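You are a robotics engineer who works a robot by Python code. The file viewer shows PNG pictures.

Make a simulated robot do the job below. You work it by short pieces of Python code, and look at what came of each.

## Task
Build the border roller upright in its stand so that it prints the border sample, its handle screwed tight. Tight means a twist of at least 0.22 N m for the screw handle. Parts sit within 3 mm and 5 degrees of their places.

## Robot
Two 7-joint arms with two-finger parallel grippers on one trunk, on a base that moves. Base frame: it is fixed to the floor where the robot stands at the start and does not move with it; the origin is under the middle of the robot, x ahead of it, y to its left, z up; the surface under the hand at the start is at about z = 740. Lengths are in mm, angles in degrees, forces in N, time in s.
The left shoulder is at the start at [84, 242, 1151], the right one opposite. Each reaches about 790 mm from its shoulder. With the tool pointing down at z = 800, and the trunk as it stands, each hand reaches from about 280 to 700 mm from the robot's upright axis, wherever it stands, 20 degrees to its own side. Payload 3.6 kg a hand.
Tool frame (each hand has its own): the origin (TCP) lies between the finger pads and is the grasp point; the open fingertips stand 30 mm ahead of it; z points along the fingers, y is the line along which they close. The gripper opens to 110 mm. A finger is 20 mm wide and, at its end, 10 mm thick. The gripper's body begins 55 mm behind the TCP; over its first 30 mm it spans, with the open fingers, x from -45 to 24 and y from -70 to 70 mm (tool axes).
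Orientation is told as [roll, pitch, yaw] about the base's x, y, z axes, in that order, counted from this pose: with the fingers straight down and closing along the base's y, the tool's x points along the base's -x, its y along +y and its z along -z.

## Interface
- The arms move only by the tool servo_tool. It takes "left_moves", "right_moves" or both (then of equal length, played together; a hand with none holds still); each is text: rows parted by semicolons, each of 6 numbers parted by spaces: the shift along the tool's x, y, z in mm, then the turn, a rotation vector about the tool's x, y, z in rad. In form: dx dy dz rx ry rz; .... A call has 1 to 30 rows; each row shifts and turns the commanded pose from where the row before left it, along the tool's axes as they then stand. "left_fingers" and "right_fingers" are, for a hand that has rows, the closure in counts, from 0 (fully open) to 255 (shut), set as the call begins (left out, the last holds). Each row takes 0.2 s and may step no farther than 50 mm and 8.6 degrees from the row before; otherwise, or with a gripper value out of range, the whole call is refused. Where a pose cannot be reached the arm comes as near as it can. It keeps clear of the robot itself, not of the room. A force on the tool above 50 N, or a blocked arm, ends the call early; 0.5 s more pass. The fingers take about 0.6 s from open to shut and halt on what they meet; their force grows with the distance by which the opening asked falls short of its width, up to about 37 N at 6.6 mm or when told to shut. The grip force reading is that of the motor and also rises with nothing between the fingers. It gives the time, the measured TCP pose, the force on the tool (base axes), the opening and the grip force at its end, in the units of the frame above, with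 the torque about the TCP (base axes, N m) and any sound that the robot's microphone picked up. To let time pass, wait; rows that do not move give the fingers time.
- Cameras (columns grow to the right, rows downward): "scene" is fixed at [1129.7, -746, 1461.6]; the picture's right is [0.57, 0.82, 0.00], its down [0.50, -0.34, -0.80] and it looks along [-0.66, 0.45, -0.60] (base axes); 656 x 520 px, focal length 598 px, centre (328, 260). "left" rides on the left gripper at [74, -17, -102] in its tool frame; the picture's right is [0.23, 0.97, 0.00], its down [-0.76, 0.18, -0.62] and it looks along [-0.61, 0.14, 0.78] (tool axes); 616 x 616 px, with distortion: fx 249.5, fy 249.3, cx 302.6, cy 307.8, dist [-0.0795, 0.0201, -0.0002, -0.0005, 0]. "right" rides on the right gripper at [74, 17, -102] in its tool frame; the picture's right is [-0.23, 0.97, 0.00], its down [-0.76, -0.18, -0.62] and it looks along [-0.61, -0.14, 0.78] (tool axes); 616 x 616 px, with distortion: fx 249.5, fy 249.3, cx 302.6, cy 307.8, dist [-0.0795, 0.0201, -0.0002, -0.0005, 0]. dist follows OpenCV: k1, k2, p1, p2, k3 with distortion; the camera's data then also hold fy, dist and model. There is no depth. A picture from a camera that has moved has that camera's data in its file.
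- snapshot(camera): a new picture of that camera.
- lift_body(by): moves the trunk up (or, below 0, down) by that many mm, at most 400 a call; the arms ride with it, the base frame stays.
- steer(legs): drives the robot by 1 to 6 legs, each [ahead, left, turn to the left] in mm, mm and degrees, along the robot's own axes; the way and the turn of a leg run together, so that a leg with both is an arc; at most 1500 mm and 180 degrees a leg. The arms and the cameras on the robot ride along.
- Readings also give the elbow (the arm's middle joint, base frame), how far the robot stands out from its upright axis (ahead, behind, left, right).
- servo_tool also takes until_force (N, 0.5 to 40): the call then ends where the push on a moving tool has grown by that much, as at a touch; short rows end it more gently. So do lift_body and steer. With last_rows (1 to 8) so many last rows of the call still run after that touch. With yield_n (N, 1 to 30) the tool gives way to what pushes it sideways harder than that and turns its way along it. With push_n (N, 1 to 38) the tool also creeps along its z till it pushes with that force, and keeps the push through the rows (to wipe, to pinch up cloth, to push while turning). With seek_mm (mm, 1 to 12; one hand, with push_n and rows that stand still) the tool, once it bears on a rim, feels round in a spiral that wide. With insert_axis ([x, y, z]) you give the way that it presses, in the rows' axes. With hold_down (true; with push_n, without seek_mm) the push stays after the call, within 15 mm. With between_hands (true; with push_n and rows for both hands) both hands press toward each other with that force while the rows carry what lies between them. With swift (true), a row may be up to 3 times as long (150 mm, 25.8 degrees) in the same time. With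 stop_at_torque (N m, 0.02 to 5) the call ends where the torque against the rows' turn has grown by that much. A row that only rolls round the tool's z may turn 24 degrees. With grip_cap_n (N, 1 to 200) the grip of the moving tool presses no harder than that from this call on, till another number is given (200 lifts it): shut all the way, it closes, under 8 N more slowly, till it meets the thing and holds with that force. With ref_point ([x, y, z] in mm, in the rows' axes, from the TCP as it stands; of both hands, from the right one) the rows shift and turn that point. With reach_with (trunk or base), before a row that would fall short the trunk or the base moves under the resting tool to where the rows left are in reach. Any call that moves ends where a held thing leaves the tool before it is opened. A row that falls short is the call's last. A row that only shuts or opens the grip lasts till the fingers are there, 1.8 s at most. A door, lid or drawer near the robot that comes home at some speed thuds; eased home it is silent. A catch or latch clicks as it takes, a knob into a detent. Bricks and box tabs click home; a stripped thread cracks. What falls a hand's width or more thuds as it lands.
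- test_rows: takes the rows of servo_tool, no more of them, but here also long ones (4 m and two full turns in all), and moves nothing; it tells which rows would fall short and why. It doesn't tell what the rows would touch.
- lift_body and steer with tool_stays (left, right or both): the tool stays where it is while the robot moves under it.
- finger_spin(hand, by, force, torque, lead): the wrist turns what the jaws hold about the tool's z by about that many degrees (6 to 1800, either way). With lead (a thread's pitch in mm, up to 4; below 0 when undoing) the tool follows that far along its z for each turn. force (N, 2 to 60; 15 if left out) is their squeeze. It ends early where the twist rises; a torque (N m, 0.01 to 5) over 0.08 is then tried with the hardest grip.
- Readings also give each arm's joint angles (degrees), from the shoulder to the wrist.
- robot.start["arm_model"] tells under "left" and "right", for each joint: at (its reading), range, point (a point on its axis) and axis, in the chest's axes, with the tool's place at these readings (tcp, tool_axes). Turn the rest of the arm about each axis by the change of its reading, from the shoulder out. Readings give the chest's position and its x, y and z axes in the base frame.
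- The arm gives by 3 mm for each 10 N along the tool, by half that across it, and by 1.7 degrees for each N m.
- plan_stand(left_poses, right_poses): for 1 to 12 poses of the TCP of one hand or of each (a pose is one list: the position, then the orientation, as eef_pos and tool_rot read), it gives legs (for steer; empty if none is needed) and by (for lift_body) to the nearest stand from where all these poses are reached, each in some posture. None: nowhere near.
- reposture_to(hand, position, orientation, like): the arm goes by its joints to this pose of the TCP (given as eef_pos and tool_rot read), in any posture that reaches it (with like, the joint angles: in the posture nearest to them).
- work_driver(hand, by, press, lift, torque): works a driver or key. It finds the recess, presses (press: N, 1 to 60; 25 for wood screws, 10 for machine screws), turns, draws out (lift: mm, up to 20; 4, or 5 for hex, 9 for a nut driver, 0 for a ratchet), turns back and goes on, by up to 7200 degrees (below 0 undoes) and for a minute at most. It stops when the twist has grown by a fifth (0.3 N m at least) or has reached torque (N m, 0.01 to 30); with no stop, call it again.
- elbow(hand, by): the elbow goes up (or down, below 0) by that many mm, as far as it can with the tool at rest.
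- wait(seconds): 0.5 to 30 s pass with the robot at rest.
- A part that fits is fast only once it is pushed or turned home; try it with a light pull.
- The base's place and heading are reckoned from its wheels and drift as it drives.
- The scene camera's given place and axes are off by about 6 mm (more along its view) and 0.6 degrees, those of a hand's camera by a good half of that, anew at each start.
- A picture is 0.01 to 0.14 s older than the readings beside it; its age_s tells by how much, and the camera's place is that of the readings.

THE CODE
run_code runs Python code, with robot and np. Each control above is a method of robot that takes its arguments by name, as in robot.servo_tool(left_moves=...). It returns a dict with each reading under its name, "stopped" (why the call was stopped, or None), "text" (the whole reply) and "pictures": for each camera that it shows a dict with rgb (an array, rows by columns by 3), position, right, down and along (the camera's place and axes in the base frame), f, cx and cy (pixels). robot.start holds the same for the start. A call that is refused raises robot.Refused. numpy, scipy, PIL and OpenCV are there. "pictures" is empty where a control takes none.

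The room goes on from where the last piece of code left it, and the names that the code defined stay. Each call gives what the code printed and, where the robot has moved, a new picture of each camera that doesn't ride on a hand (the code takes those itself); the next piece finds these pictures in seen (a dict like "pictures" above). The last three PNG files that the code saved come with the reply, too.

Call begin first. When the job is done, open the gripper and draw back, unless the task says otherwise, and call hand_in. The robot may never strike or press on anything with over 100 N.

Request:
begin()

```text
The code runs in /workdir/runs/start0.
time_s: 0.0
left_eef_pos: [408.7, -40.4, 1093.3]
left_tool_rot: [0.0, -0.1, 0.1]
left_ft_force: [-0.1, 1.8, -0.3]
left_ft_torque: [-0.02, -0.01, -0.03]
left_width: 110.1
left_finger_force: 0.0
left_joint angles: [122.6, 6.3, -90.3, 94.5, -103.3, 110.1, -127.3]
left_elbow: [373.1, 246.0, 1269.0]
right_eef_pos: [278.1, -385.6, 989.6]
right_tool_rot: [0.1, 0.1, 0.0]
right_ft_force: [-0.7, 0.0, 0.8]
right_ft_torque: [0.05, -0.01, -0.01]
right_width: 109.9
right_finger_force: 0.0
right_joint angles: [25.5, 129.4, -29.4, 143.8, -89.6, 64.4, -165.0]
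right_elbow: [58.4, -491.2, 1339.7]
trunk travel left (down, up): [-268.0, 496.0]
robot x, y, heading: [3.7, 0.1, -0.0]
stands out: [469.0, 270.0, 309.0, 570.0]
chest position: [64.5, 0.4, 1153.9]
chest axes: [[0.9839, 0.0, -0.1786], [0.0, 1.0, 0.0002], [0.1786, -0.0002, 0.9839]]
at 0 s; pictures: scene
```

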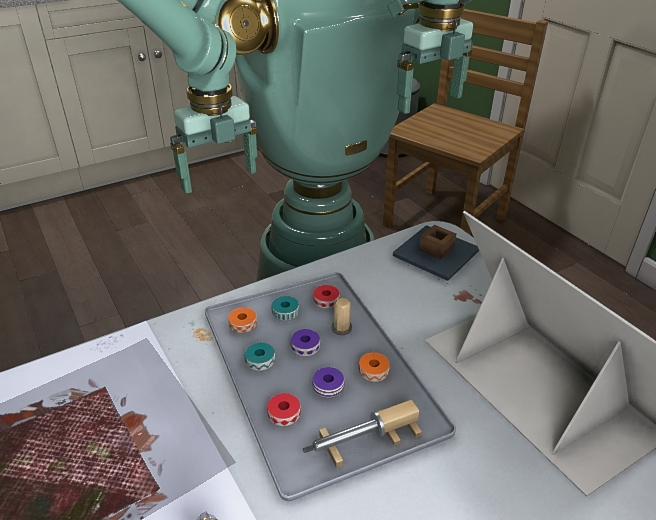

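```python
from PIL import Image
import cv2
print(robot.start.keys())
print(robot.start['arm_model'])
def save(p,name,scale=1,crop=None):
    im=Image.fromarray(p['rgb'])
    if crop: im=im.crop(crop)
    if scale!=1: im=im.resize((int(im.width*scale),int(im.height*scale)),Image.LANCZOS)
    im.save(name)
def snap(c):
    r=robot.snapshot(camera=c)
    return r['pictures'][c]
L=snap('left');R=snap('right');S=snap('scene')
print({k:v for k,v in L.items() if k!='rgb'})
save(L,'L.png',1.5);save(R,'R.png',1.5);save(S,'S.png',3,(190,190,520,520))
```

```text
dict_keys(['stopped', 'text', 'time_s', 'left_eef_pos', 'left_tool_rot', 'left_ft_force', 'left_ft_torque', 'left_width', 'left_finger_force', 'left_joint angles', 'left_elbow', 'right_eef_pos', 'right_tool_rot', 'right_ft_force', 'right_ft_torque', 'right_width', 'right_finger_force', 'right_joint angles', 'right_elbow', 'trunk travel left (down, up)', 'robot x, y, heading', 'stands out', 'chest position', 'chest axes', 'pictures', 'arm_model'])
{'left': {'at': [122.59, 6.3, -90.25, 94.5, -103.27, 110.1, -127.27], 'range': [[-66.0, 170.0], [-23.0, 147.0], [-147.0, 147.0], [2.0, 144.0], [-164.0, 164.0], [-164.0, 164.0], [-172.0, 172.0]], 'point': [[19.4, 173.9, 0.2], [19.4, 241.9, 0.1], [97.8, 252.2, 50.3], [283.4, 247.2, 168.9], [310.6, 156.0, 185.9], [316.2, -39.8, 188.5], [326.0, -39.8, 134.4]], 'axis': [[0.0, -1.0, 0.0002], [-0.5391, 0.0002, 0.8423], [-0.8372, -0.1097, -0.5358], [0.5387, 0.0042, -0.8425], [-0.0287, 0.9995, -0.0133], [0.5883, 0.5255, 0.6147], [-0.1783, 0.0005, 0.984]], 'slides': [False, False, False, False, False, False, False], 'tcp': [350.1, -39.9, 1.5], 'tool_axes': [[-0.984, -0.0012, -0.1783], [-0.0011, 1.0, -0.0007], [0.1783, -0.0005, -0.984]]}, 'right': {'at': [25.52, 129.36, -29.42, 143.81, -89.59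, 64.36, -164.96], 'range': [[-66.0, 170.0], [-23.0, 147.0], [-147.0, 147.0], [2.0, 144.0], [-164.0, 164.0], [-164.0, 164.0], [-172.0, 172.0]], 'point': [[19.4, -173.5, 0.2], [19.4, -241.5, 0.2], [-6.2, -313.8, 53.8], [-38.2, -491.8, 179.8], [51.4, -471.9, 149.6], [204.5, -385.7, 63.0], [214.3, -385.7, 8.9]], 'axis': [[0.0, -1.0, 0.0002], [-0.9022, -0.0001, -0.4312], [-0.2735, -0.773, 0.5724], [0.1529, 0.5526, 0.8193], [0.7815, 0.4399, -0.4425], [-0.132, 0.8364, -0.532], [0.178, 0.0002, -0.984]], 'slides': [False, False, False, False, False, False, False], 'tcp': [238.3, -385.7, -124.0], 'tool_axes': [[-0.984, 0.0002, -0.178], [0.0002, 1.0, 0.0003], [0.178, 0.0002, -0.984]]}}
{'position': array([ 336. ,  -56.6, 1194.9]), 'right': array([-2.287e-01,  9.735e-01, -5.000e-04]), 'down': array([0.7605, 0.179 , 0.6241]), 'along': array([ 0.6077,  0.1423, -0.7813]), 'f': 249.5, 'cx': 302.6, 'cy': 307.8, 'fy': 249.3, 'dist': array([-0.0795,  0.0201, -0.0002, -0.0005,  0.    ]), 'model': 'radial', 'age_s': 0.05}
at 0 s; pictures: L.png, R.png, S.png
```

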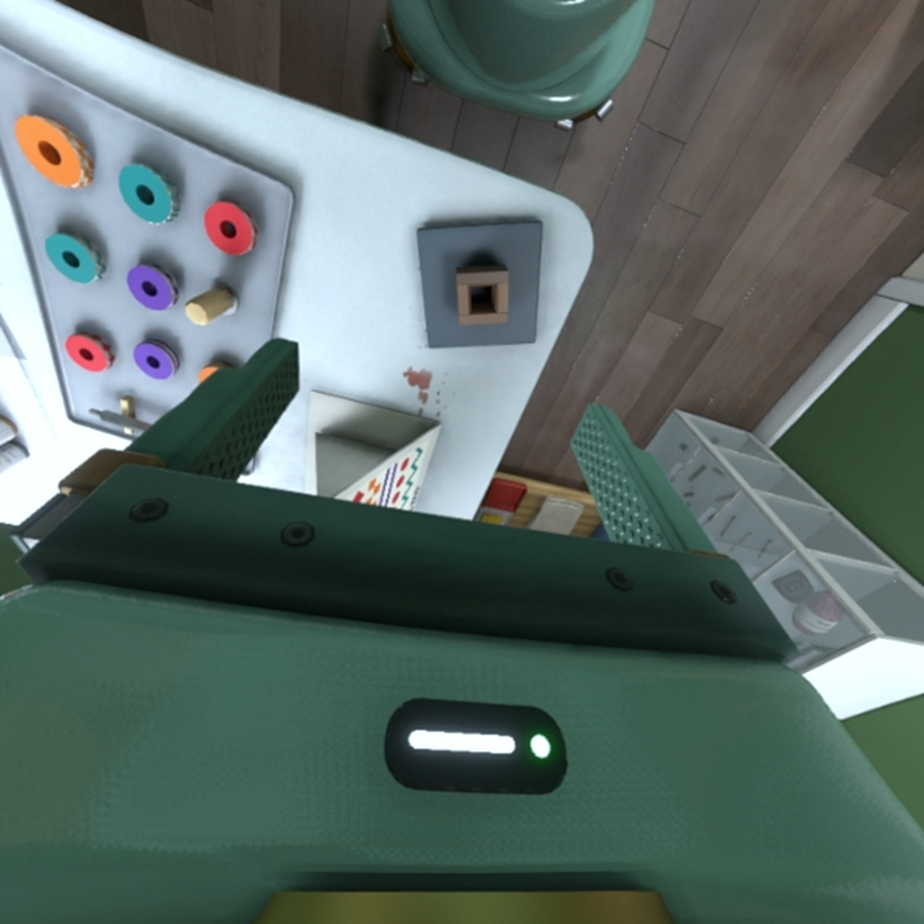

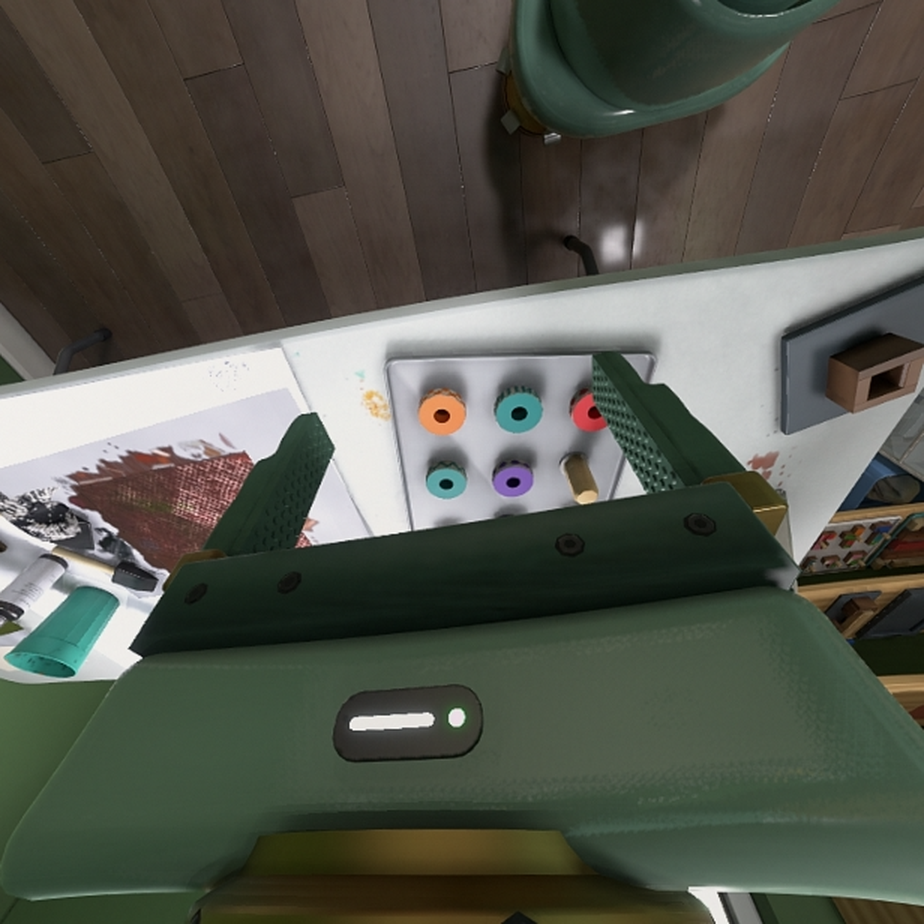

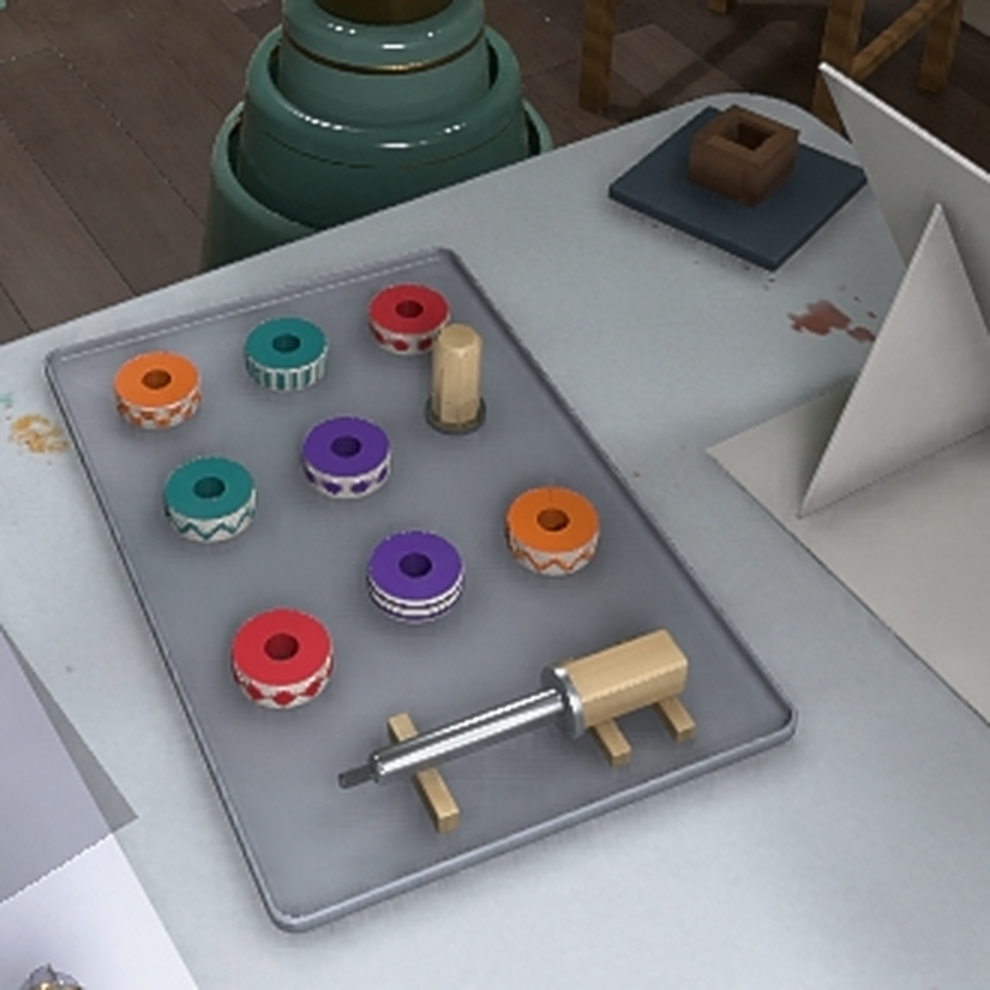

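```python
from scipy.spatial.transform import Rotation as Ro
np.set_printoptions(precision=2,suppress=True,linewidth=160)
R0=np.diag([-1.,1,-1])
def rpy2R(r): return Ro.from_euler('xyz',r,degrees=True).as_matrix()@R0
def R2rpy(M): return Ro.from_matrix(M@R0).as_euler('xyz',degrees=True)
def ray(p,u,v):
    if 'dist' in p and p['dist'] is not None:
        K=np.array([[p['f'],0,p['cx']],[0,p.get('fy',p['f']),p['cy']],[0,0,1.]])
        xy=cv2.undistortPointsIter(np.array([[[u,v]]],float),K,np.array(p['dist'],float),None,None,(3,100,1e-9))[0,0]
    else: xy=np.array([(u-p['cx'])/p['f'],(v-p['cy'])/p['f']])
    d=np.array(p['right'])*xy[0]+np.array(p['down'])*xy[1]+np.array(p['along'])
    return np.array(p['position'],float),d/np.linalg.norm(d)
def onz(p,u,v,z):
    o,d=ray(p,u,v); return o+d*(z-o[2])/d[2]
def proj(p,X):
    X=np.atleast_2d(np.array(X,float))-np.array(p['position'])
    c=np.stack([X@np.array(p['right']),X@np.array(p['down']),X@np.array(p['along'])],1)
    x=c[:,0]/c[:,2];y=c[:,1]/c[:,2]
    if 'dist' in p and p['dist'] is not None:
        k1,k2,p1,p2,k3=p['dist'];r2=x*x+y*y;f=1+k1*r2+k2*r2*r2+k3*r2**3
        x,y=x*f+2*p1*x*y+p2*(r2+2*x*x),y*f+p1*(r2+2*y*y)+2*p2*x*y
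    return np.stack([p['f']*x+p['cx'],p.get('fy',p['f'])*y+p['cy']],1)
def tri(obs):
    A=np.zeros((3,3));b=np.zeros(3)
    for p,u,v in obs:
        o,d=ray(p,u,v);M=np.eye(3)-np.outer(d,d);A+=M;b+=M@o
    X=np.linalg.solve(A,b)
    return X,[np.round(proj(p,X)[0]-[u,v],1).tolist() for p,u,v in obs]
s3=lambda u,v:(S,190+u/3,190+v/3)
l15=lambda u,v:(L,u/1.5,v/1.5)
r15=lambda u,v:(R,u/1.5,v/1.5)
print('orange1',tri([s3(157,379),l15(49,153),r15(441,416)]))
print('teal1',tri([s3(286,344),l15(144,194),r15(519,414)]))
print('red1',tri([s3(408,309),l15(228,230)]))
print('teal2',tri([s3(209,487),l15(71,259),r15(446,484)]))
print('purple1',tri([s3(346,446),l15(149,289),r15(513,483)]))
print('red2',tri([s3(282,647),l15(86,354)]))
print('purple2',tri([s3(415,565),l15(153,361)]))
print('handle top',tri([s3(458,336),l15(197,313),r15(586,496)]))
print('stand hole',tri([s3(745,134),l15(482,301),r15(888,381)]))
for n,(u,v) in dict(base1=(426,341),base2=(587,494),g1=(457,361),g2=(554,453),g1b=(527,325),g2b=(629,403)).items(): print(n,onz(S,u,v,742))
print('card corner',tri([(S,464,211),l15(441,424)]))
print('orange2',onz(*s3(552,520),762))
for n,(u,v) in dict(tip=(341,781),sh=(378,769),fl=(560,700),end=(680,660)).items(): print(n,onz(*s3(u,v),765))
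```

```text
orange1 (array([ 403.33, -432.22,  752.5 ]), [[-1.3, -1.8], [6.4, 3.9], [-2.1, 0.5]])
teal1 (array([ 418.5 , -352.94,  752.14]), [[-1.0, -2.2], [4.8, 3.5], [-3.0, 0.0]])
red1 (array([ 434.04, -276.65,  749.52]), [[-1.6, -0.4], [1.6, 1.7]])
teal2 (array([ 497.75, -450.09,  753.02]), [[-1.2, -1.6], [4.5, 1.9], [-1.8, 0.5]])
purple1 (array([ 513.67, -371.13,  753.16]), [[-0.9, -1.7], [3.3, 1.7], [-2.1, 0.2]])
red2 (array([ 615.74, -476.71,  754.74]), [[-2.4, -0.7], [2.1, 1.3]])
purple2 (array([ 608.32, -391.57,  752.86]), [[-2.1, -0.4], [1.6, 1.2]])
handle top (array([ 512.48, -294.56,  795.38]), [[-1.0, -1.5], [2.9, 1.5], [-2.0, 0.1]])
stand hole (array([439.36,  -1.33, 779.82]), [[1.0, -2.5], [0.2, 1.0], [-5.7, -1.2]])
base1 [ 628.03 -201.22  742.  ]
base2 [ 959.26 -216.76  742.  ]
g1 [ 690.86 -190.38  742.  ]
g2 [ 893.87 -201.64  742.  ]
g1b [698.13 -30.   742.  ]
g2b [900.61 -36.64 742.  ]
card corner (array([525.9 , -29.52, 888.72]), [[3.9, -1.4], [-3.2, -3.9]])
orange2 [ 632.7  -317.16  762.  ]
tip [ 706.48 -495.71  765.  ]
sh [ 710.64 -478.4   765.  ]
fl [ 727.4  -386.44  765.  ]
end [ 741.66 -324.16  765.  ]
at 0 s; pictures: none, as the robot has not moved
```

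```python
st=dict(robot.start)
def upd(r):
    global st
    for k,v in r.items():
        if k not in('pictures',): st[k]=v
    return r
def pose(h): return np.array(st[h+'_eef_pos'],float),rpy2R(st[h+'_tool_rot'])
def mkrows(p0,Ra,p1,Rb,step=30,astep=7,n=None):
    rv=Ro.from_matrix(Ra.T@Rb).as_rotvec()
    if n is None: n=int(max(1,np.ceil(np.linalg.norm(p1-p0)/step),np.ceil(np.degrees(np.linalg.norm(rv))/astep)))
    rows=[];Rc=Ra.copy();dR=Ro.from_rotvec(rv/n).as_matrix()
    for i in range(n):
        rows.append(np.r_[Rc.T@((p1-p0)/n),rv/n]);Rc=Rc@dR
    return rows
def fmt(rows): return '; '.join(' '.join('%.5f'%x for x in r) for r in rows)
def show(h):
    print(h,'t=%.1f'%st['time_s'],'pos',st[h+'_eef_pos'],'rot',st[h+'_tool_rot'],'F',st[h+'_ft_force'],'T',st[h+'_ft_torque'],'w',st[h+'_width'],'gf',st[h+'_finger_force'],'stopped',st['stopped'])
def test(h,p1,rot):
    p0,Ra=pose(h);Rb=rpy2R(rot) if np.shape(rot)==(3,) else rot
    r=robot.test_rows(**{h+'_moves':fmt(mkrows(p0,Ra,np.array(p1,float),Rb,n=20))})
    print(r['text'])
def go(h,p1,rot=None,step=30,astep=7,quiet=False,**kw):
    p0,Ra=pose(h)
    Rb=Ra if rot is None else (rpy2R(rot) if np.shape(rot)==(3,) else rot)
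    rows=mkrows(p0,Ra,np.array(p1,float),Rb,step,astep)
    while rows:
        r=upd(robot.servo_tool(**{h+'_moves':fmt(rows[:30])},**kw));rows=rows[30:]
        if r['stopped']: break
    if not quiet: show(h)
    return r
test('left',[600,220,1000],[0,-35,-70])
test('left',[640,200,960],[0,-40,-80])
print(rpy2R([0,-35,-70]))
```

```text
left hand would fall short: row 12, 13, 14, 15, 16, 17, 18, 19, 20 (row 12: joint 7 at its end (1 is at the shoulder); short by 12.0 mm and 3.0 degrees; another posture of the arm reaches the last pose; with reach_with the robot looks for a place from which the rows are in reach)
left hand would fall short: row 11, 12, 13, 14, 15, 16, 17, 18, 19, 20 (row 11: joint 7 at its end (1 is at the shoulder); short by 15.0 mm and 4.0 degrees; another posture of the arm reaches the last pose; with reach_with the robot looks for a place from which the rows are in reach)
[[-0.28  0.94  0.2 ]
 [ 0.77  0.34 -0.54]
 [-0.57 -0.   -0.82]]
at 0 s; pictures: scene
```

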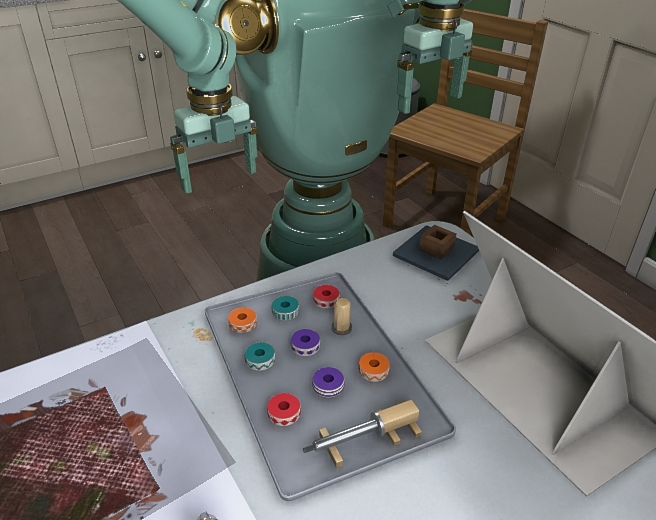

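```python
AM=robot.start['arm_model']
def chest():
    return np.array(st['chest position'],float),np.array(st['chest axes'],float).T
def fk(h,q,ch=None,allp=False):
    m=AM[h];Rr=np.eye(3);t=np.zeros(3);pts=[];axs=[]
    for i in range(7):
        a=np.array(m['axis'][i]);a=a/np.linalg.norm(a);p=np.array(m['point'][i])
        pts.append(Rr@p+t);axs.append(Rr@a)
        Ri=Ro.from_rotvec(a*np.radians(q[i]-m['at'][i])).as_matrix()
        t=t+Rr@(p-Ri@p);Rr=Rr@Ri
    cp,cR=ch or chest()
    P=cp+cR@(Rr@np.array(m['tcp'])+t);M=cR@Rr@np.array(m['tool_axes']).T
    if allp: return P,M,np.array([cp+cR@x for x in pts]),np.array([cR@x for x in axs])
    return P,M
for h in('left','right'):
    P,M,pts,axs=fk(h,st[h+'_joint angles'],allp=True);print(P,R2rpy(M));print(pts)
test('left',[520,200,1020],[0,-35,-30])
test('left',[550,200,1000],[0,-35,-45])
test('left',[550,200,1000],[-30,-25,-10])
```

```text
[ 409.43  -39.34 1092.64] [ 0.03 -0.02  0.06]
[[  83.62  174.3  1150.67]
 [  83.61  242.3  1150.58]
 [ 169.7   252.59 1185.99]
 [ 373.49  247.57 1269.54]
 [ 403.32  156.36 1281.32]
 [ 409.36  -39.44 1282.68]
 [ 409.37  -39.38 1227.7 ]]
[ 276.76 -385.49  989.36] [-0.04  0.06  0.01]
[[  83.62 -173.1  1150.6 ]
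 [  83.62 -241.1  1150.58]
 [  68.02 -313.37 1207.93]
 [  59.05 -491.3  1337.71]
 [ 141.82 -471.44 1291.99]
 [ 277.   -385.32 1179.39]
 [ 276.95 -385.37 1124.41]]
every row is in reach
left hand would fall short: row 19, 20 (row 19: joint 7 at its end (1 is at the shoulder); short by 7.0 mm and 1.0 degrees; another posture of the arm reaches the last pose; with reach_with the robot looks for a place from which the rows are in reach)
every row is in reach
at 0 s; pictures: scene
```

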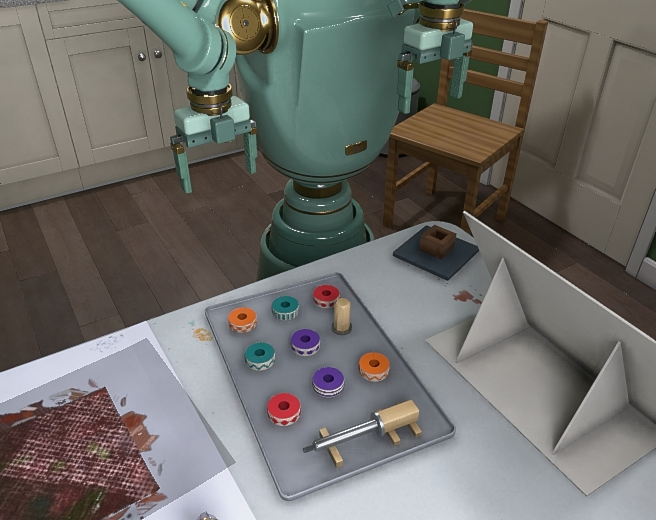

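```python
go('left',[540,190,1030],[0,-35,-35])
L2=snap('left');save(L2,'L.png',1.5)
print(st['left_joint angles'])
```

```text
left t=2.5 pos [542.5, 192.4, 1029.5] rot [0.0, -34.8, -35.0] F [0.7, 0.0, -0.7] T [0.0, -0.02, 0.01] w 110.1 gf 0.1 stopped None
[111.1, 56.2, -96.8, 115.5, -118.2, 68.1, -170.0]
at 2 s; pictures: scene, L.png
```

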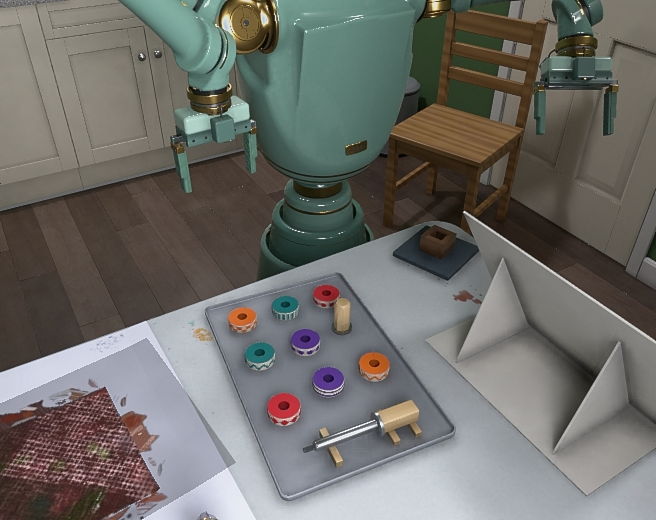

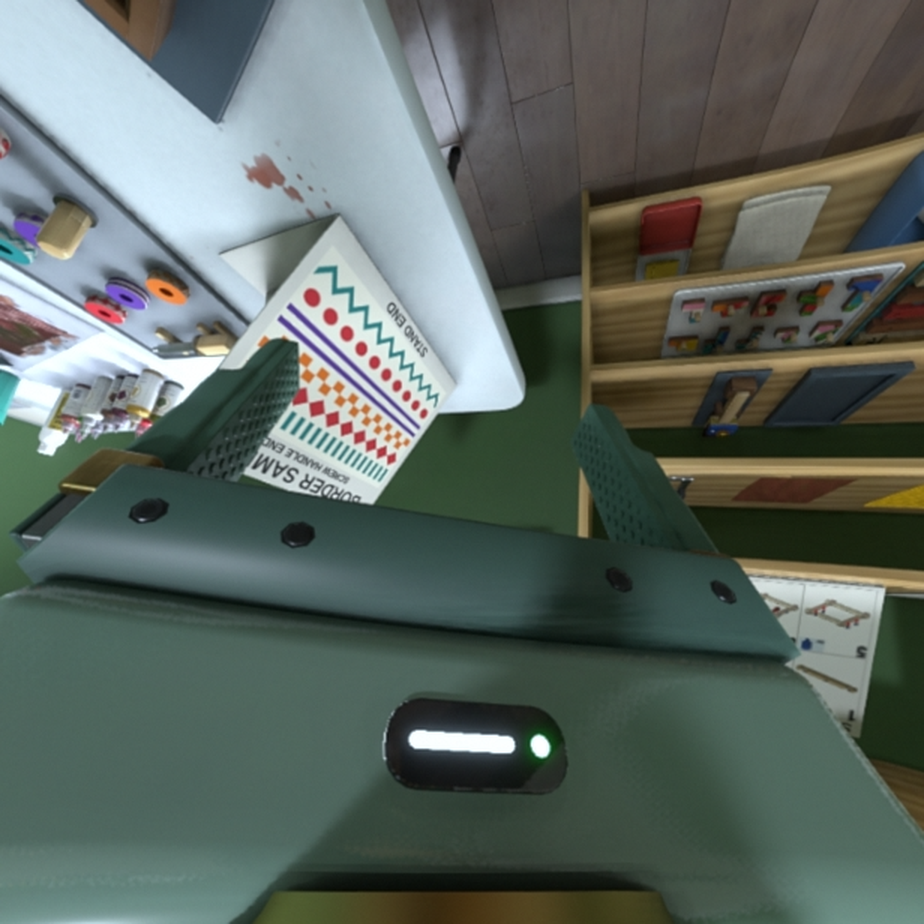

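```python
test('left',[660,170,960],[-15,-45,-20])
go('left',[660,170,960],[-15,-45,-20])
L3=snap('left');Image.fromarray(L3['rgb']).rotate(180).resize((1232,1232),Image.LANCZOS).save('L.png')
print(st['left_joint angles'])
```

```text
every row is in reach
left t=4.0 pos [659.9, 166.7, 961.3] rot [-15.2, -45.0, -20.1] F [-0.3, 0.8, 1.0] T [-0.02, 0.0, 0.01] w 110.1 gf 0.0 stopped None
[93.3, 43.8, -90.5, 87.7, -109.8, 43.7, -171.6]
at 4 s; pictures: scene, L.png
```

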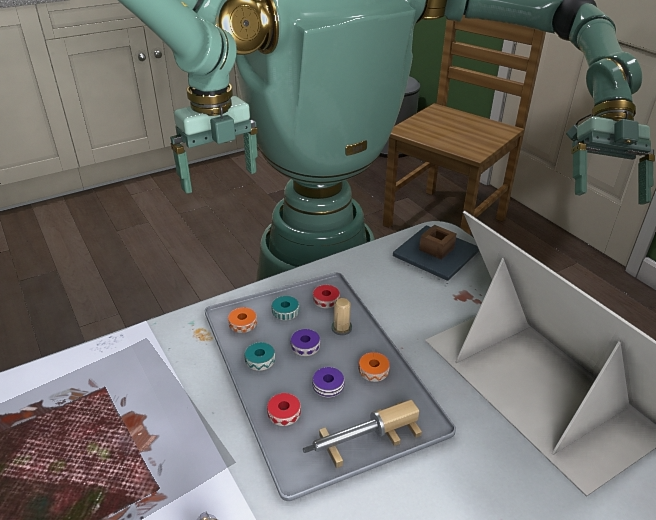

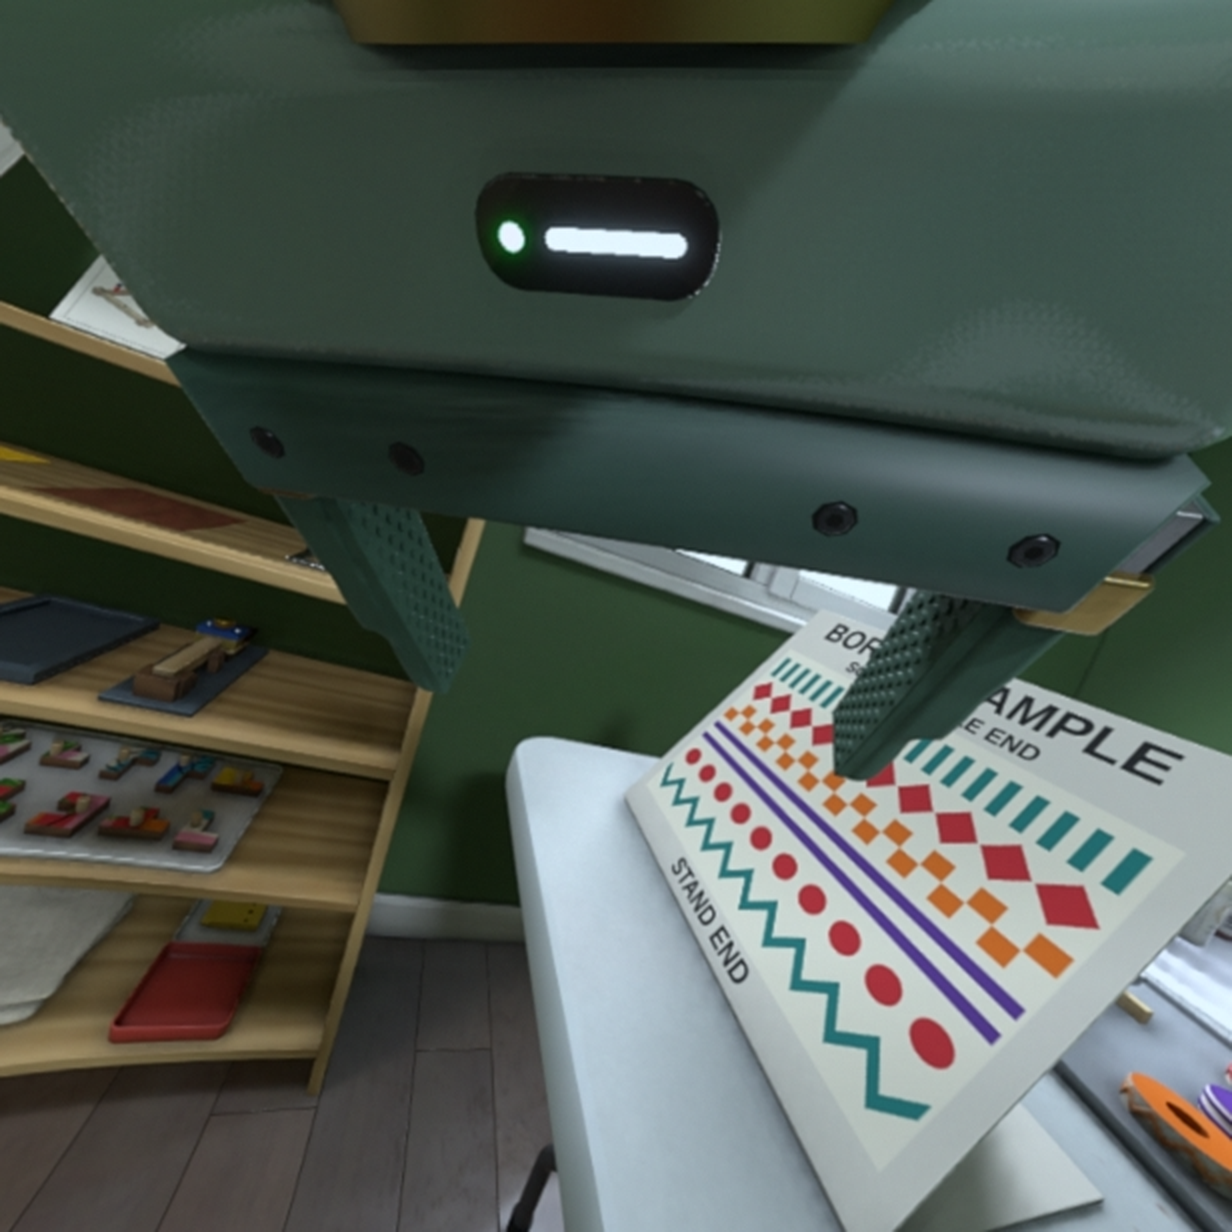

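```python
l2=lambda u,v:(L2,u/1.5,v/1.5)
l3=lambda u,v:(L3,615.5-u/2,615.5-v/2)
print('card near top',tri([(S,464,211),l15(441,424)]))
print('card near bottom',onz(*l2(338,214),740),onz(*l15(441,424),740))
print('card far bottom',tri([l2(456,384),l3(626,797)]))
print('base corner',tri([l2(219,254),(S,426,341),l15(310,391),l3(1101,1200)]))
print('far top',tri([l2(373,503),l3(822,611)]))
for uv in [(0,392),(280,343),(600,290),(924,240)]: print('edge R',onz(*r15(*uv),740))
for uv in [(80,0),(300,103),(500,172),(580,205),(593,250),(540,370),(478,515)]: print('edge L',onz(*l15(*uv),740))
for uv in [(417,228),(542,220),(536,342),(428,347)]: print('plate',onz(*l15(*uv),748))
for uv in [(500,115),(545,135),(640,130),(750,90)]: print('base',onz(*r15(*uv),150),onz(*r15(*uv),250))
go('left',[520,130,1010],[0,-15,-10])
go('left',[430,15,930],[0,0,0])
L4=snap('left');save(L4,'L.png',1.5)
```

```text
card near top (array([525.9 , -29.52, 888.72]), [[3.9, -1.4], [-3.2, -3.9]])
card near bottom [618.7  -13.71 740.  ] [626.35  -7.75 740.  ]
card far bottom (array([946.05, -25.29, 750.34]), [[-0.3, -0.5], [0.2, 0.8]])
base corner (array([ 613.94, -196.42,  735.95]), [[3.0, 0.6], [-3.8, -3.4], [-0.7, -1.3], [8.5, 7.2]])
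far top (array([853.92, -78.57, 986.57]), [[0.0, 0.0], [-0.0, -0.1]])
edge R [ 264.04 -902.44  740.  ]
edge R [ 293.48 -563.04  740.  ]
edge R [ 314.29 -259.84  740.  ]
edge R [330.74  16.83 740.  ]
edge L [ 293.63 -376.98  740.  ]
edge L [ 312.52 -206.95  740.  ]
edge L [322.51 -13.11 740.  ]
edge L [329.32  75.52 740.  ]
edge L [365.27 106.89 740.  ]
edge L [514.11 100.93 740.  ]
edge L [797.06  95.01 740.  ]
plate [389.29 -83.68 748.  ]
plate [351.81  40.34 748.  ]
plate [477.11  79.95 748.  ]
plate [514.28 -47.82 748.  ]
base [ 127.36 -259.65  150.  ] [ 135.55 -271.21  250.  ]
base [ 176.49 -178.38  150.  ] [ 179.45 -198.59  250.  ]
base [206.92   5.59 150.  ] [206.65 -34.18 250.  ]
base [191.19 205.57 150.  ] [192.59 144.53 250.  ]
left t=5.7 pos [520.2, 131.0, 1008.2] rot [-0.2, -15.2, -9.6] F [-0.5, -0.7, -0.4] T [0.0, -0.01, 0.02] w 110.1 gf 0.2 stopped None
left t=7.5 pos [428.7, 14.2, 928.4] rot [0.3, -0.1, -0.3] F [0.5, 0.1, 0.6] T [0.03, 0.01, 0.0] w 110.1 gf 0.1 stopped None
at 7 s; pictures: scene, L.png
```

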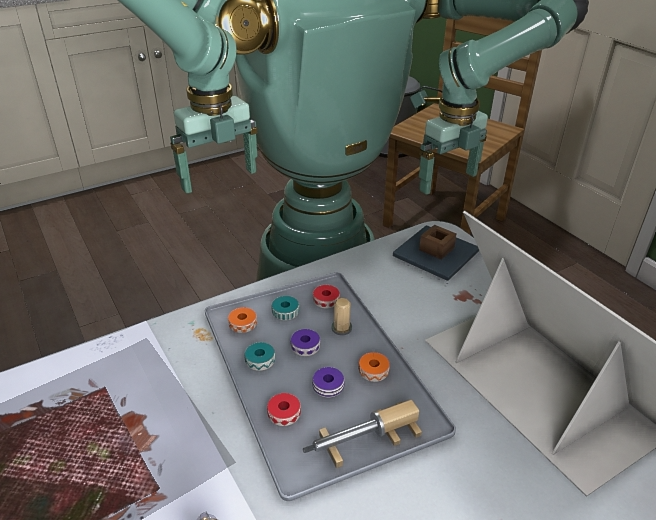

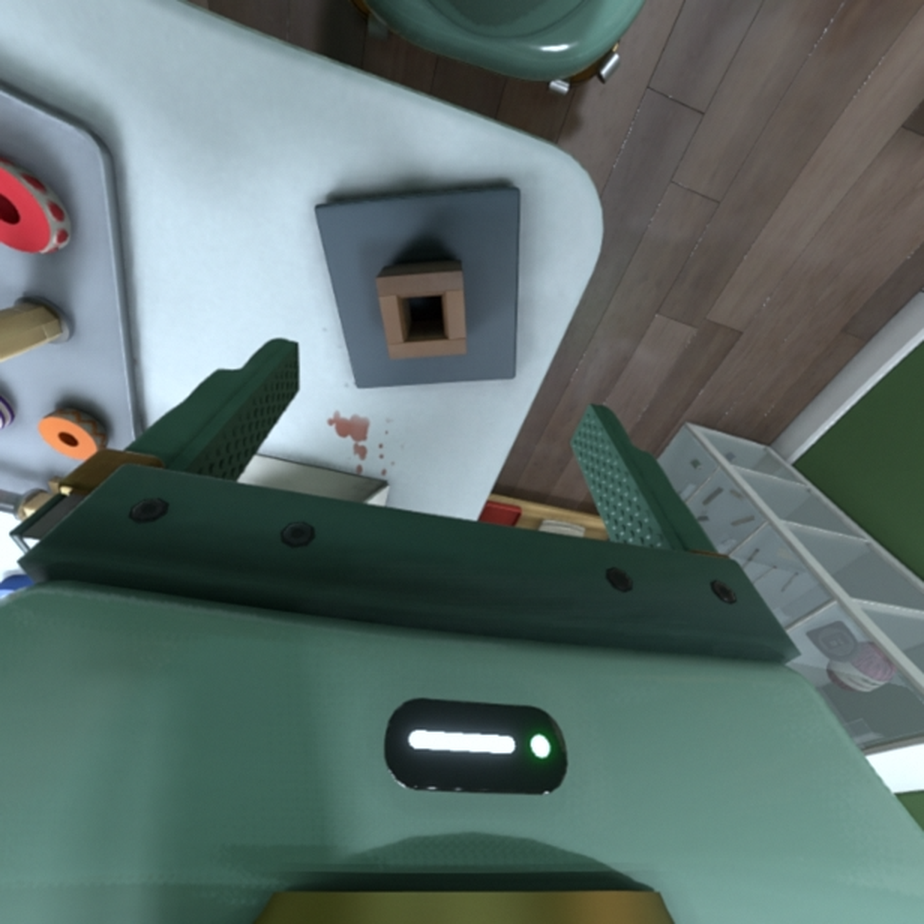

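```python
print('card near top',onz(S,464,211,987))
def P6(p,r): return [float(x) for x in list(p)+list(r)]
poses=[P6([718,-440,775],[0,-25,79]),P6([718,-440,850],[0,-25,79]),P6([439,-1,850],[0,-65,107]),P6([439,-1,920],[0,-65,107]),
 P6([403,-432,765],[0,-30,30]),P6([616,-477,765],[0,-30,30]),P6([434,-277,765],[0,-30,30]),P6([439,-1,820],[0,-30,50]),P6([439,-1,940],[0,-30,50]),P6([439,-1,950],[0,0,50]),P6([512,-295,790],[0,0,30])]
r=robot.plan_stand(right_poses=poses);print(r['text'])
r=robot.plan_stand(right_poses=poses[:2]);print(r['text'])
print(rpy2R([0,-25,79]),rpy2R([0,-65,107]))
```

```text
card near top [ 629.01 -159.97  987.  ]
legs: [[150.0, -300.0, 0.0], [0.0, 0.0, 60.0]]
by: 100.0
legs: [[75.0, -150.0, 0.0], [0.0, 0.0, 15.0]]
by: -100.0
[[-0.17 -0.98  0.08]
 [-0.89  0.19  0.41]
 [-0.42  0.   -0.91]] [[ 0.12 -0.96 -0.26]
 [-0.4  -0.29  0.87]
 [-0.91 -0.   -0.42]]
at 7 s; pictures: scene
```

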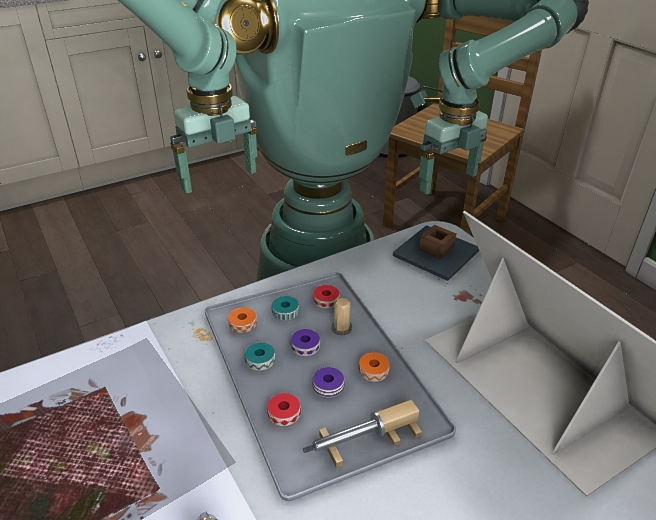

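```python
print('leg feet',onz(*r15(570,242),0),onz(*r15(105,333),0),onz(*l2(455,150),0))
print('leg up',onz(*r15(590,262),100),onz(*r15(595,273),200))
from scipy.optimize import least_squares
def ik(h,P,M,q0,ch=None,wq=0.002):
    lo,hi=np.array(AM[h]['range']).T
    q0=np.clip(np.array(q0,float),lo+3,hi-3)
    def f(q):
        p,m=fk(h,q,ch)
        return np.r_[(p-P),Ro.from_matrix(m@M.T).as_rotvec()*300,wq*(q-q0)*5]
    s=least_squares(f,q0,bounds=(lo+2,hi-2),max_nfev=60)
    return s.x,np.linalg.norm(s.fun[:6])
def chest_at(x,y,hd,dz=0):
    Rz=Ro.from_euler('z',hd,degrees=True).as_matrix()
    cR=np.array([[0.9839,0,-0.1786],[0,1,0],[0.1786,0,0.9839]]).T
    return np.array([x,y,dz])+Rz@np.array([61,0,1154.]),Rz@cR
for b in [(60,-230,0,0),(80,-250,10,-80),(90,-300,20,-60)]:
    print(b);q=st['right_joint angles']
    for p in poses:
        q,e=ik('right',np.array(p[:3]),rpy2R(p[3:]),q,chest_at(*b));print('  ',p,q.round(),round(e,1))
```

```text
leg feet [ 407.44 -106.25    0.  ] [  312.87 -1494.98     0.  ] [ 981.57 -148.13    0.  ]
leg up [443.15 -84.88 100.  ] [ 444.31 -103.14  200.  ]
(60, -230, 0, 0)
   [718.0, -440.0, 775.0, 0.0, -25.0, 79.0] [ -64.  145.   27.   96. -116.    4. -170.] 147.3
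   [718.0, -440.0, 850.0, 0.0, -25.0, 79.0] [ -64.  145.   33.   95. -117.    8. -170.] 141.0
   [439.0, -1.0, 850.0, 0.0, -65.0, 107.0] [ -64.  145.   53.  127. -162.  -10. -118.] 253.4
   [439.0, -1.0, 920.0, 0.0, -65.0, 107.0] [ -64.  145.   58.  127. -162.  -10. -114.] 222.5
   [403.0, -432.0, 765.0, 0.0, -30.0, 30.0] [ -64.  131.   27.  133. -162.   42. -109.] 68.3
   [616.0, -477.0, 765.0, 0.0, -30.0, 30.0] [ -64.  145.   23.   99. -155.   12.  -94.] 30.6
   [434.0, -277.0, 765.0, 0.0, -30.0, 30.0] [ -64.  145.   38.  134. -162.   46.  -96.] 117.9
   [439.0, -1.0, 820.0, 0.0, -30.0, 50.0] [ -64.  145.   58.  134. -139.   37. -123.] 290.5
   [439.0, -1.0, 940.0, 0.0, -30.0, 50.0] [ -64.  145.   72.  134. -128.   46. -132.] 250.9
   [439.0, -1.0, 950.0, 0.0, 0.0, 50.0] [ -64.  145.   77.  130. -102.   63. -153.] 296.1
   [512.0, -295.0, 790.0, 0.0, 0.0, 30.0] [ -64.  145.   48.  118. -109.   54. -144.] 116.8
(80, -250, 10, -80)
   [718.0, -440.0, 775.0, 0.0, -25.0, 79.0] [ -59.  145.   16.   76. -162.  -42.  -91.] 41.5
   [718.0, -440.0, 850.0, 0.0, -25.0, 79.0] [ -48.  145.   13.   79. -162.  -50.  -83.] 45.2
   [439.0, -1.0, 850.0, 0.0, -65.0, 107.0] [ -64.  145.   58.  126. -162.   -5. -112.] 172.3
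   [439.0, -1.0, 920.0, 0.0, -65.0, 107.0] [ -64.  145.   63.  127. -162.   -4. -109.] 148.1
   [403.0, -432.0, 765.0, 0.0, -30.0, 30.0] [ -64.  104.   30.  142. -162.   49. -126.] 73.0
   [616.0, -477.0, 765.0, 0.0, -30.0, 30.0] [ -59.  117.   35.  117. -138.   36. -134.] 0.0
   [434.0, -277.0, 765.0, 0.0, -30.0, 30.0] [ -64.  145.   45.  142. -162.   66.  -93.] 60.3
   [439.0, -1.0, 820.0, 0.0, -30.0, 50.0] [ -64.  145.   66.  134. -136.   48. -121.] 228.6
   [439.0, -1.0, 940.0, 0.0, -30.0, 50.0] [ -64.  145.   82.  133. -125.   59. -131.] 203.3
   [439.0, -1.0, 950.0, 0.0, 0.0, 50.0] [ -64.  145.   86.  126. -100.   74. -150.] 249.5
   [512.0, -295.0, 790.0, 0.0, 0.0, 30.0] [ -64.  145.   56.  120. -111.   70. -137.] 32.2
(90, -300, 20, -60)
   [718.0, -440.0, 775.0, 0.0, -25.0, 79.0] [ -54.  145.    7.   87. -162.  -30.  -91.] 1.7
   [718.0, -440.0, 850.0, 0.0, -25.0, 79.0] [ -41.  145.    2.   92. -162.  -36.  -85.] 11.7
   [439.0, -1.0, 850.0, 0.0, -65.0, 107.0] [ -64.  145.   55.  124. -102.   -2. -170.] 163.6
   [439.0, -1.0, 920.0, 0.0, -65.0, 107.0] [ -64.  145.   63.  124. -101.    3. -170.] 134.1
   [403.0, -432.0, 765.0, 0.0, -30.0, 30.0] [ -38.   54.    5.  142. -162.   60. -170.] 94.4
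   [616.0, -477.0, 765.0, 0.0, -30.0, 30.0] [   6.   64.  -15.  125. -158.   75. -170.] 0.0
   [434.0, -277.0, 765.0, 0.0, -30.0, 30.0] [ 121.   -6. -145.  138. -162.   73.  -48.] 23.9
   [439.0, -1.0, 820.0, 0.0, -30.0, 50.0] [ 117.  -19. -124.   92. -126.   55.  -98.] 0.0
   [439.0, -1.0, 940.0, 0.0, -30.0, 50.0] [ 130.  -12. -112.   96. -112.   63. -113.] 0.0
   [439.0, -1.0, 950.0, 0.0, 0.0, 50.0] [ 122.  -19. -107.   66.  -89.   93. -159.] 0.0
   [512.0, -295.0, 790.0, 0.0, 0.0, 30.0] [ 109.   33. -123.  120. -118.   73. -124.] 0.0
at 7 s; pictures: none, as the robot has not moved
```

```python
import time
_A={h:np.array([np.array(a)/np.linalg.norm(a) for a in AM[h]['axis']]) for h in AM if h in('left','right')}
def rod(a,t):
    K=np.array([[0,-a[2],a[1]],[a[2],0,-a[0]],[-a[1],a[0],0]]);return np.eye(3)+np.sin(t)*K+(1-np.cos(t))*K@K
def fk(h,q,ch=None,allp=False):
    m=AM[h];Rr=np.eye(3);t=np.zeros(3);pts=[];axs=[];PP=np.array(m['point'])
    for i in range(7):
        a=_A[h][i];p=PP[i]
        pts.append(Rr@p+t);axs.append(Rr@a)
        Ri=rod(a,np.radians(q[i]-m['at'][i]))
        t=t+Rr@(p-Ri@p);Rr=Rr@Ri
    cp,cR=ch or chest()
    P=cp+cR@(Rr@np.array(m['tcp'])+t);M=cR@Rr@np.array(m['tool_axes']).T
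    if allp: return P,M,cp+np.array(pts)@cR.T,np.array(axs)@cR.T
    return P,M
def ik(h,P,M,q0,ch=None,it=60,center=0.05):
    lo,hi=np.array(AM[h]['range']).T;q=np.array(q0,float);mid=(lo+hi)/2;half=(hi-lo)/2
    for k in range(it):
        p,m,pts,axs=fk(h,q,ch,True)
        e=np.r_[P-p,300*Ro.from_matrix(M@m.T).as_rotvec()]
        J=np.vstack([np.cross(axs,p-pts).T,300*axs.T])
        Ji=J.T@np.linalg.inv(J@J.T+200*np.eye(6))
        dq=Ji@e
        if k<it-8:
            u=(q-mid)/half;dq+=(np.eye(7)-Ji@J)@(-center*4*u**5)
        n=np.abs(dq).max()
        if n>0.3:dq*=0.3/n
        q=np.clip(q+np.degrees(dq),lo+1,hi-1)
    return q,np.linalg.norm(e),np.minimum(q-lo,hi-q).min(),pts[3]
qn=[110,30,-90,95,77,-90,53]
for b in [(60,-230,0,0),(80,-250,10,-60),(90,-300,20,-60)]:
    print(b);q=qn
    for p in poses:
        q,e,mg,el=ik('right',np.array(p[:3]),rpy2R(p[3:]),q,chest_at(*b));print('  ',p,q.round(),round(e,1),round(mg),el.round())
```

```text
(60, -230, 0, 0)
   [718.0, -440.0, 775.0, 0.0, -25.0, 79.0] [ 73.  12. -48.  22.  98. -86. -56.] 0.0 20 [ 425. -518. 1028.]
   [718.0, -440.0, 850.0, 0.0, -25.0, 79.0] [  72.   19.  -42.   44.   99. -101.  -37.] 0.0 42 [ 416. -556. 1028.]
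   [439.0, -1.0, 850.0, 0.0, -65.0, 107.0] [ 50.  -5. -65.  74. 102. -61. -43.] 0.0 18 [ 348. -418.  923.]
   [439.0, -1.0, 920.0, 0.0, -65.0, 107.0] [ 59.  -2. -68.  83. 103. -60. -30.] 0.0 21 [ 382. -431.  956.]
   [403.0, -432.0, 765.0, 0.0, -30.0, 30.0] [ 22.  61. -59. 135.  38. -71.  62.] 0.0 9 [ 190. -732.  984.]
   [616.0, -477.0, 765.0, 0.0, -30.0, 30.0] [ 48.  46. -56.  93.  68. -64.  27.] 0.0 51 [ 295. -681.  976.]
   [434.0, -277.0, 765.0, 0.0, -30.0, 30.0] [ 32.  28. -66. 123.  41. -98.  72.] 0.0 21 [ 256. -594.  887.]
   [439.0, -1.0, 820.0, 0.0, -30.0, 50.0] [ 60. -15. -85.  82.  55. -90.  70.] 0.0 8 [ 366. -362.  963.]
   [439.0, -1.0, 940.0, 0.0, -30.0, 50.0] [ 86. -16. -88.  90.  80. -94.  84.] 0.0 7 [ 424. -359. 1082.]
   [439.0, -1.0, 950.0, 0.0, 0.0, 50.0] [  96.  -22.  -87.   58.  121. -112.   75.] 85.2 1 [ 418. -328. 1131.]
   [512.0, -295.0, 790.0, 0.0, 0.0, 30.0] [  75.   22.  -89.   96.   97. -101.   76.] 0.0 45 [ 411. -563. 1022.]
(80, -250, 10, -60)
   [718.0, -440.0, 775.0, 0.0, -25.0, 79.0] [ 68.  45. -61.  70. 112. -84. -29.] 0.0 52 [ 441. -639.  976.]
   [718.0, -440.0, 850.0, 0.0, -25.0, 79.0] [ 71.  47. -54.  76. 116. -97. -18.] 0.0 48 [ 444. -646.  994.]
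   [439.0, -1.0, 850.0, 0.0, -65.0, 107.0] [ 55.   6. -66.  94.  91. -55. -20.] 0.0 29 [ 426. -443.  875.]
   [439.0, -1.0, 920.0, 0.0, -65.0, 107.0] [ 65.   7. -68. 100.  93. -56.  -8.] 0.0 30 [ 461. -442.  919.]
   [403.0, -432.0, 765.0, 0.0, -30.0, 30.0] [ 18.  77. -60. 143.  32. -78.  85.] 92.9 1 [ 279. -763. 1000.]
   [616.0, -477.0, 765.0, 0.0, -30.0, 30.0] [ 42.  67. -52. 115.  69. -65.  45.] 0.0 29 [ 338. -732.  979.]
   [434.0, -277.0, 765.0, 0.0, -30.0, 30.0] [  34.   34.  -67.  139.   51. -119.   96.] 0.0 5 [ 346. -601.  844.]
   [439.0, -1.0, 820.0, 0.0, -30.0, 50.0] [  72.   -9.  -86.   95.   68. -102.   91.] 0.0 14 [ 452. -351.  949.]
   [439.0, -1.0, 940.0, 0.0, -30.0, 50.0] [101.  -9. -88.  98.  92. -96.  99.] 0.0 14 [ 485. -342. 1097.]
   [439.0, -1.0, 950.0, 0.0, 0.0, 50.0] [ 106.  -21.  -86.   67.  132. -114.   86.] 0.0 2 [ 452. -289. 1121.]
   [512.0, -295.0, 790.0, 0.0, 0.0, 30.0] [  85.   35.  -93.  114.  105. -101.   92.] 0.0 30 [ 486. -581. 1018.]
(90, -300, 20, -60)
   [718.0, -440.0, 775.0, 0.0, -25.0, 79.0] [ 66.  61. -68.  86. 111. -72. -21.] 0.0 53 [ 478. -693. 1002.]
   [718.0, -440.0, 850.0, 0.0, -25.0, 79.0] [ 68.  63. -58.  92. 116. -86. -12.] 0.0 48 [ 477. -700. 1016.]
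   [439.0, -1.0, 850.0, 0.0, -65.0, 107.0] [ 57.  11. -68.  97.  81. -48. -10.] 0.0 34 [ 478. -451.  884.]
   [439.0, -1.0, 920.0, 0.0, -65.0, 107.0] [ 66.  12. -68. 102.  83. -52.   2.] 0.0 35 [ 507. -444.  923.]
   [403.0, -432.0, 765.0, 0.0, -30.0, 30.0] [  5.  75. -58. 143.  24. -92. 101.] 142.3 1 [ 353. -775.  985.]
   [616.0, -477.0, 765.0, 0.0, -30.0, 30.0] [ 28.  77. -45. 125.  59. -62.  61.] 0.0 19 [ 395. -765. 1011.]
   [434.0, -277.0, 765.0, 0.0, -30.0, 30.0] [  15.   23.  -52.  140.   43. -130.   92.] 0.0 4 [ 320. -580.  797.]
   [439.0, -1.0, 820.0, 0.0, -30.0, 50.0] [  71.   -7.  -83.   92.   68. -106.   97.] 0.0 16 [ 478. -343.  946.]
   [439.0, -1.0, 940.0, 0.0, -30.0, 50.0] [102.  -7. -89.  96.  93. -99. 105.] 0.0 16 [ 512. -330. 1100.]
   [439.0, -1.0, 950.0, 0.0, 0.0, 50.0] [ 105.  -17.  -86.   66.  132. -115.   92.] 0.0 6 [ 477. -287. 1118.]
   [512.0, -295.0, 790.0, 0.0, 0.0, 30.0] [  85.   40.  -94.  120.  104. -101.  103.] 0.0 24 [ 542. -580. 1020.]
at 7 s; pictures: none, as the robot has not moved
```

```python
go('left',[380,200,1020],[0,0,0])
q,e,mg,el=ik('right',np.array([420,-420,1020.]),rpy2R([0,-20,20]),qn);print(q,e,mg,el)
try:
    r=upd(robot.reposture_to(hand='right',position=[420,-420,1020],orientation=[0,-20,20],like=[float(x) for x in q]));print(r['text'])
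except robot.Refused as ex: print('refused',ex)
```

```text
left t=9.5 pos [379.9, 199.8, 1022.6] rot [0.0, -0.1, -0.1] F [0.5, -0.1, 0.1] T [0.0, 0.06, 0.02] w 110.1 gf 0.1 stopped None
[ 90.15  93.17 -71.91 121.77 119.03 -91.88  36.46] 3.516860061269627e-13 22.232805061926186 [  94.91 -555.2  1162.58]
time_s: 14.3
left_eef_pos: [379.7, 200.4, 1020.3]
left_tool_rot: [0.1, 0.1, 0.0]
left_ft_force: [0.0, -0.1, 0.3]
left_ft_torque: [0.01, 0.0, 0.02]
left_width: 110.1
left_finger_force: 0.1
left_joint angles: [118.8, 52.8, -99.2, 130.4, -111.1, 105.9, -137.1]
left_elbow: [282.6, 474.4, 1220.7]
right_eef_pos: [420.8, -419.4, 1019.3]
right_tool_rot: [-0.2, -19.8, 20.0]
right_ft_force: [-0.7, 1.2, -0.2]
right_ft_torque: [0.0, 0.01, -0.01]
right_width: 109.9
right_finger_force: 0.0
right_joint angles: [78.5, 93.3, -60.9, 121.6, 118.7, -90.8, 36.1]
right_elbow: [94.6, -552.8, 1165.9]
trunk travel left (down, up): [-272.0, 491.0]
robot x, y, heading: [3.7, 0.1, -0.0]
stands out: [461.0, 270.0, 539.0, 619.0]
chest position: [64.1, -0.6, 1159.0]
chest axes: [[0.9848, 0.0, -0.1739], [0.0, 1.0, 0.0001], [0.1739, -0.0001, 0.9848]]
at 14 s; pictures: scene
```

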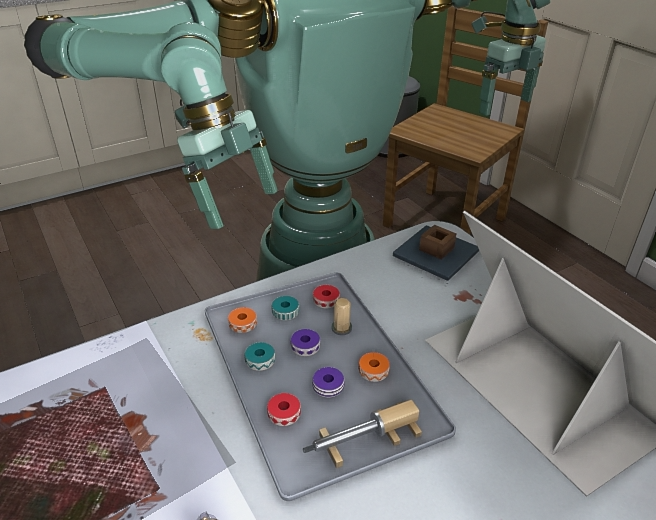

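```python
r=upd(robot.steer(legs=[[0,-230,0],[65,0,0]]));print(r['text'])
R1=snap('right');save(R1,'R.png',1.5)
```

```text
time_s: 17.6
left_eef_pos: [445.2, -30.2, 1021.5]
left_tool_rot: [0.2, 0.1, 0.1]
left_ft_force: [-1.0, 0.0, -0.3]
left_ft_torque: [-0.02, 0.0, -0.04]
left_width: 110.1
left_finger_force: 0.1
left_joint angles: [118.8, 53.0, -99.1, 130.5, -111.0, 105.8, -137.1]
left_elbow: [350.9, 243.0, 1219.2]
right_eef_pos: [486.4, -650.5, 1018.8]
right_tool_rot: [-0.2, -19.8, 20.0]
right_ft_force: [0.1, 0.0, -0.2]
right_ft_torque: [-0.02, 0.0, 0.01]
right_width: 109.9
right_finger_force: 0.0
right_joint angles: [78.5, 93.2, -60.8, 121.6, 118.8, -90.9, 36.1]
right_elbow: [162.1, -785.2, 1166.7]
trunk travel left (down, up): [-272.0, 491.0]
robot x, y, heading: [64.9, -227.8, -0.2]
stands out: [461.0, 316.0, 539.0, 619.0]
chest position: [127.8, -229.6, 1159.1]
chest axes: [[0.9847, -0.0011, -0.1743], [0.0012, 1.0, 0.0001], [0.1743, -0.0003, 0.9847]]
at 18 s; pictures: scene, R.png
```

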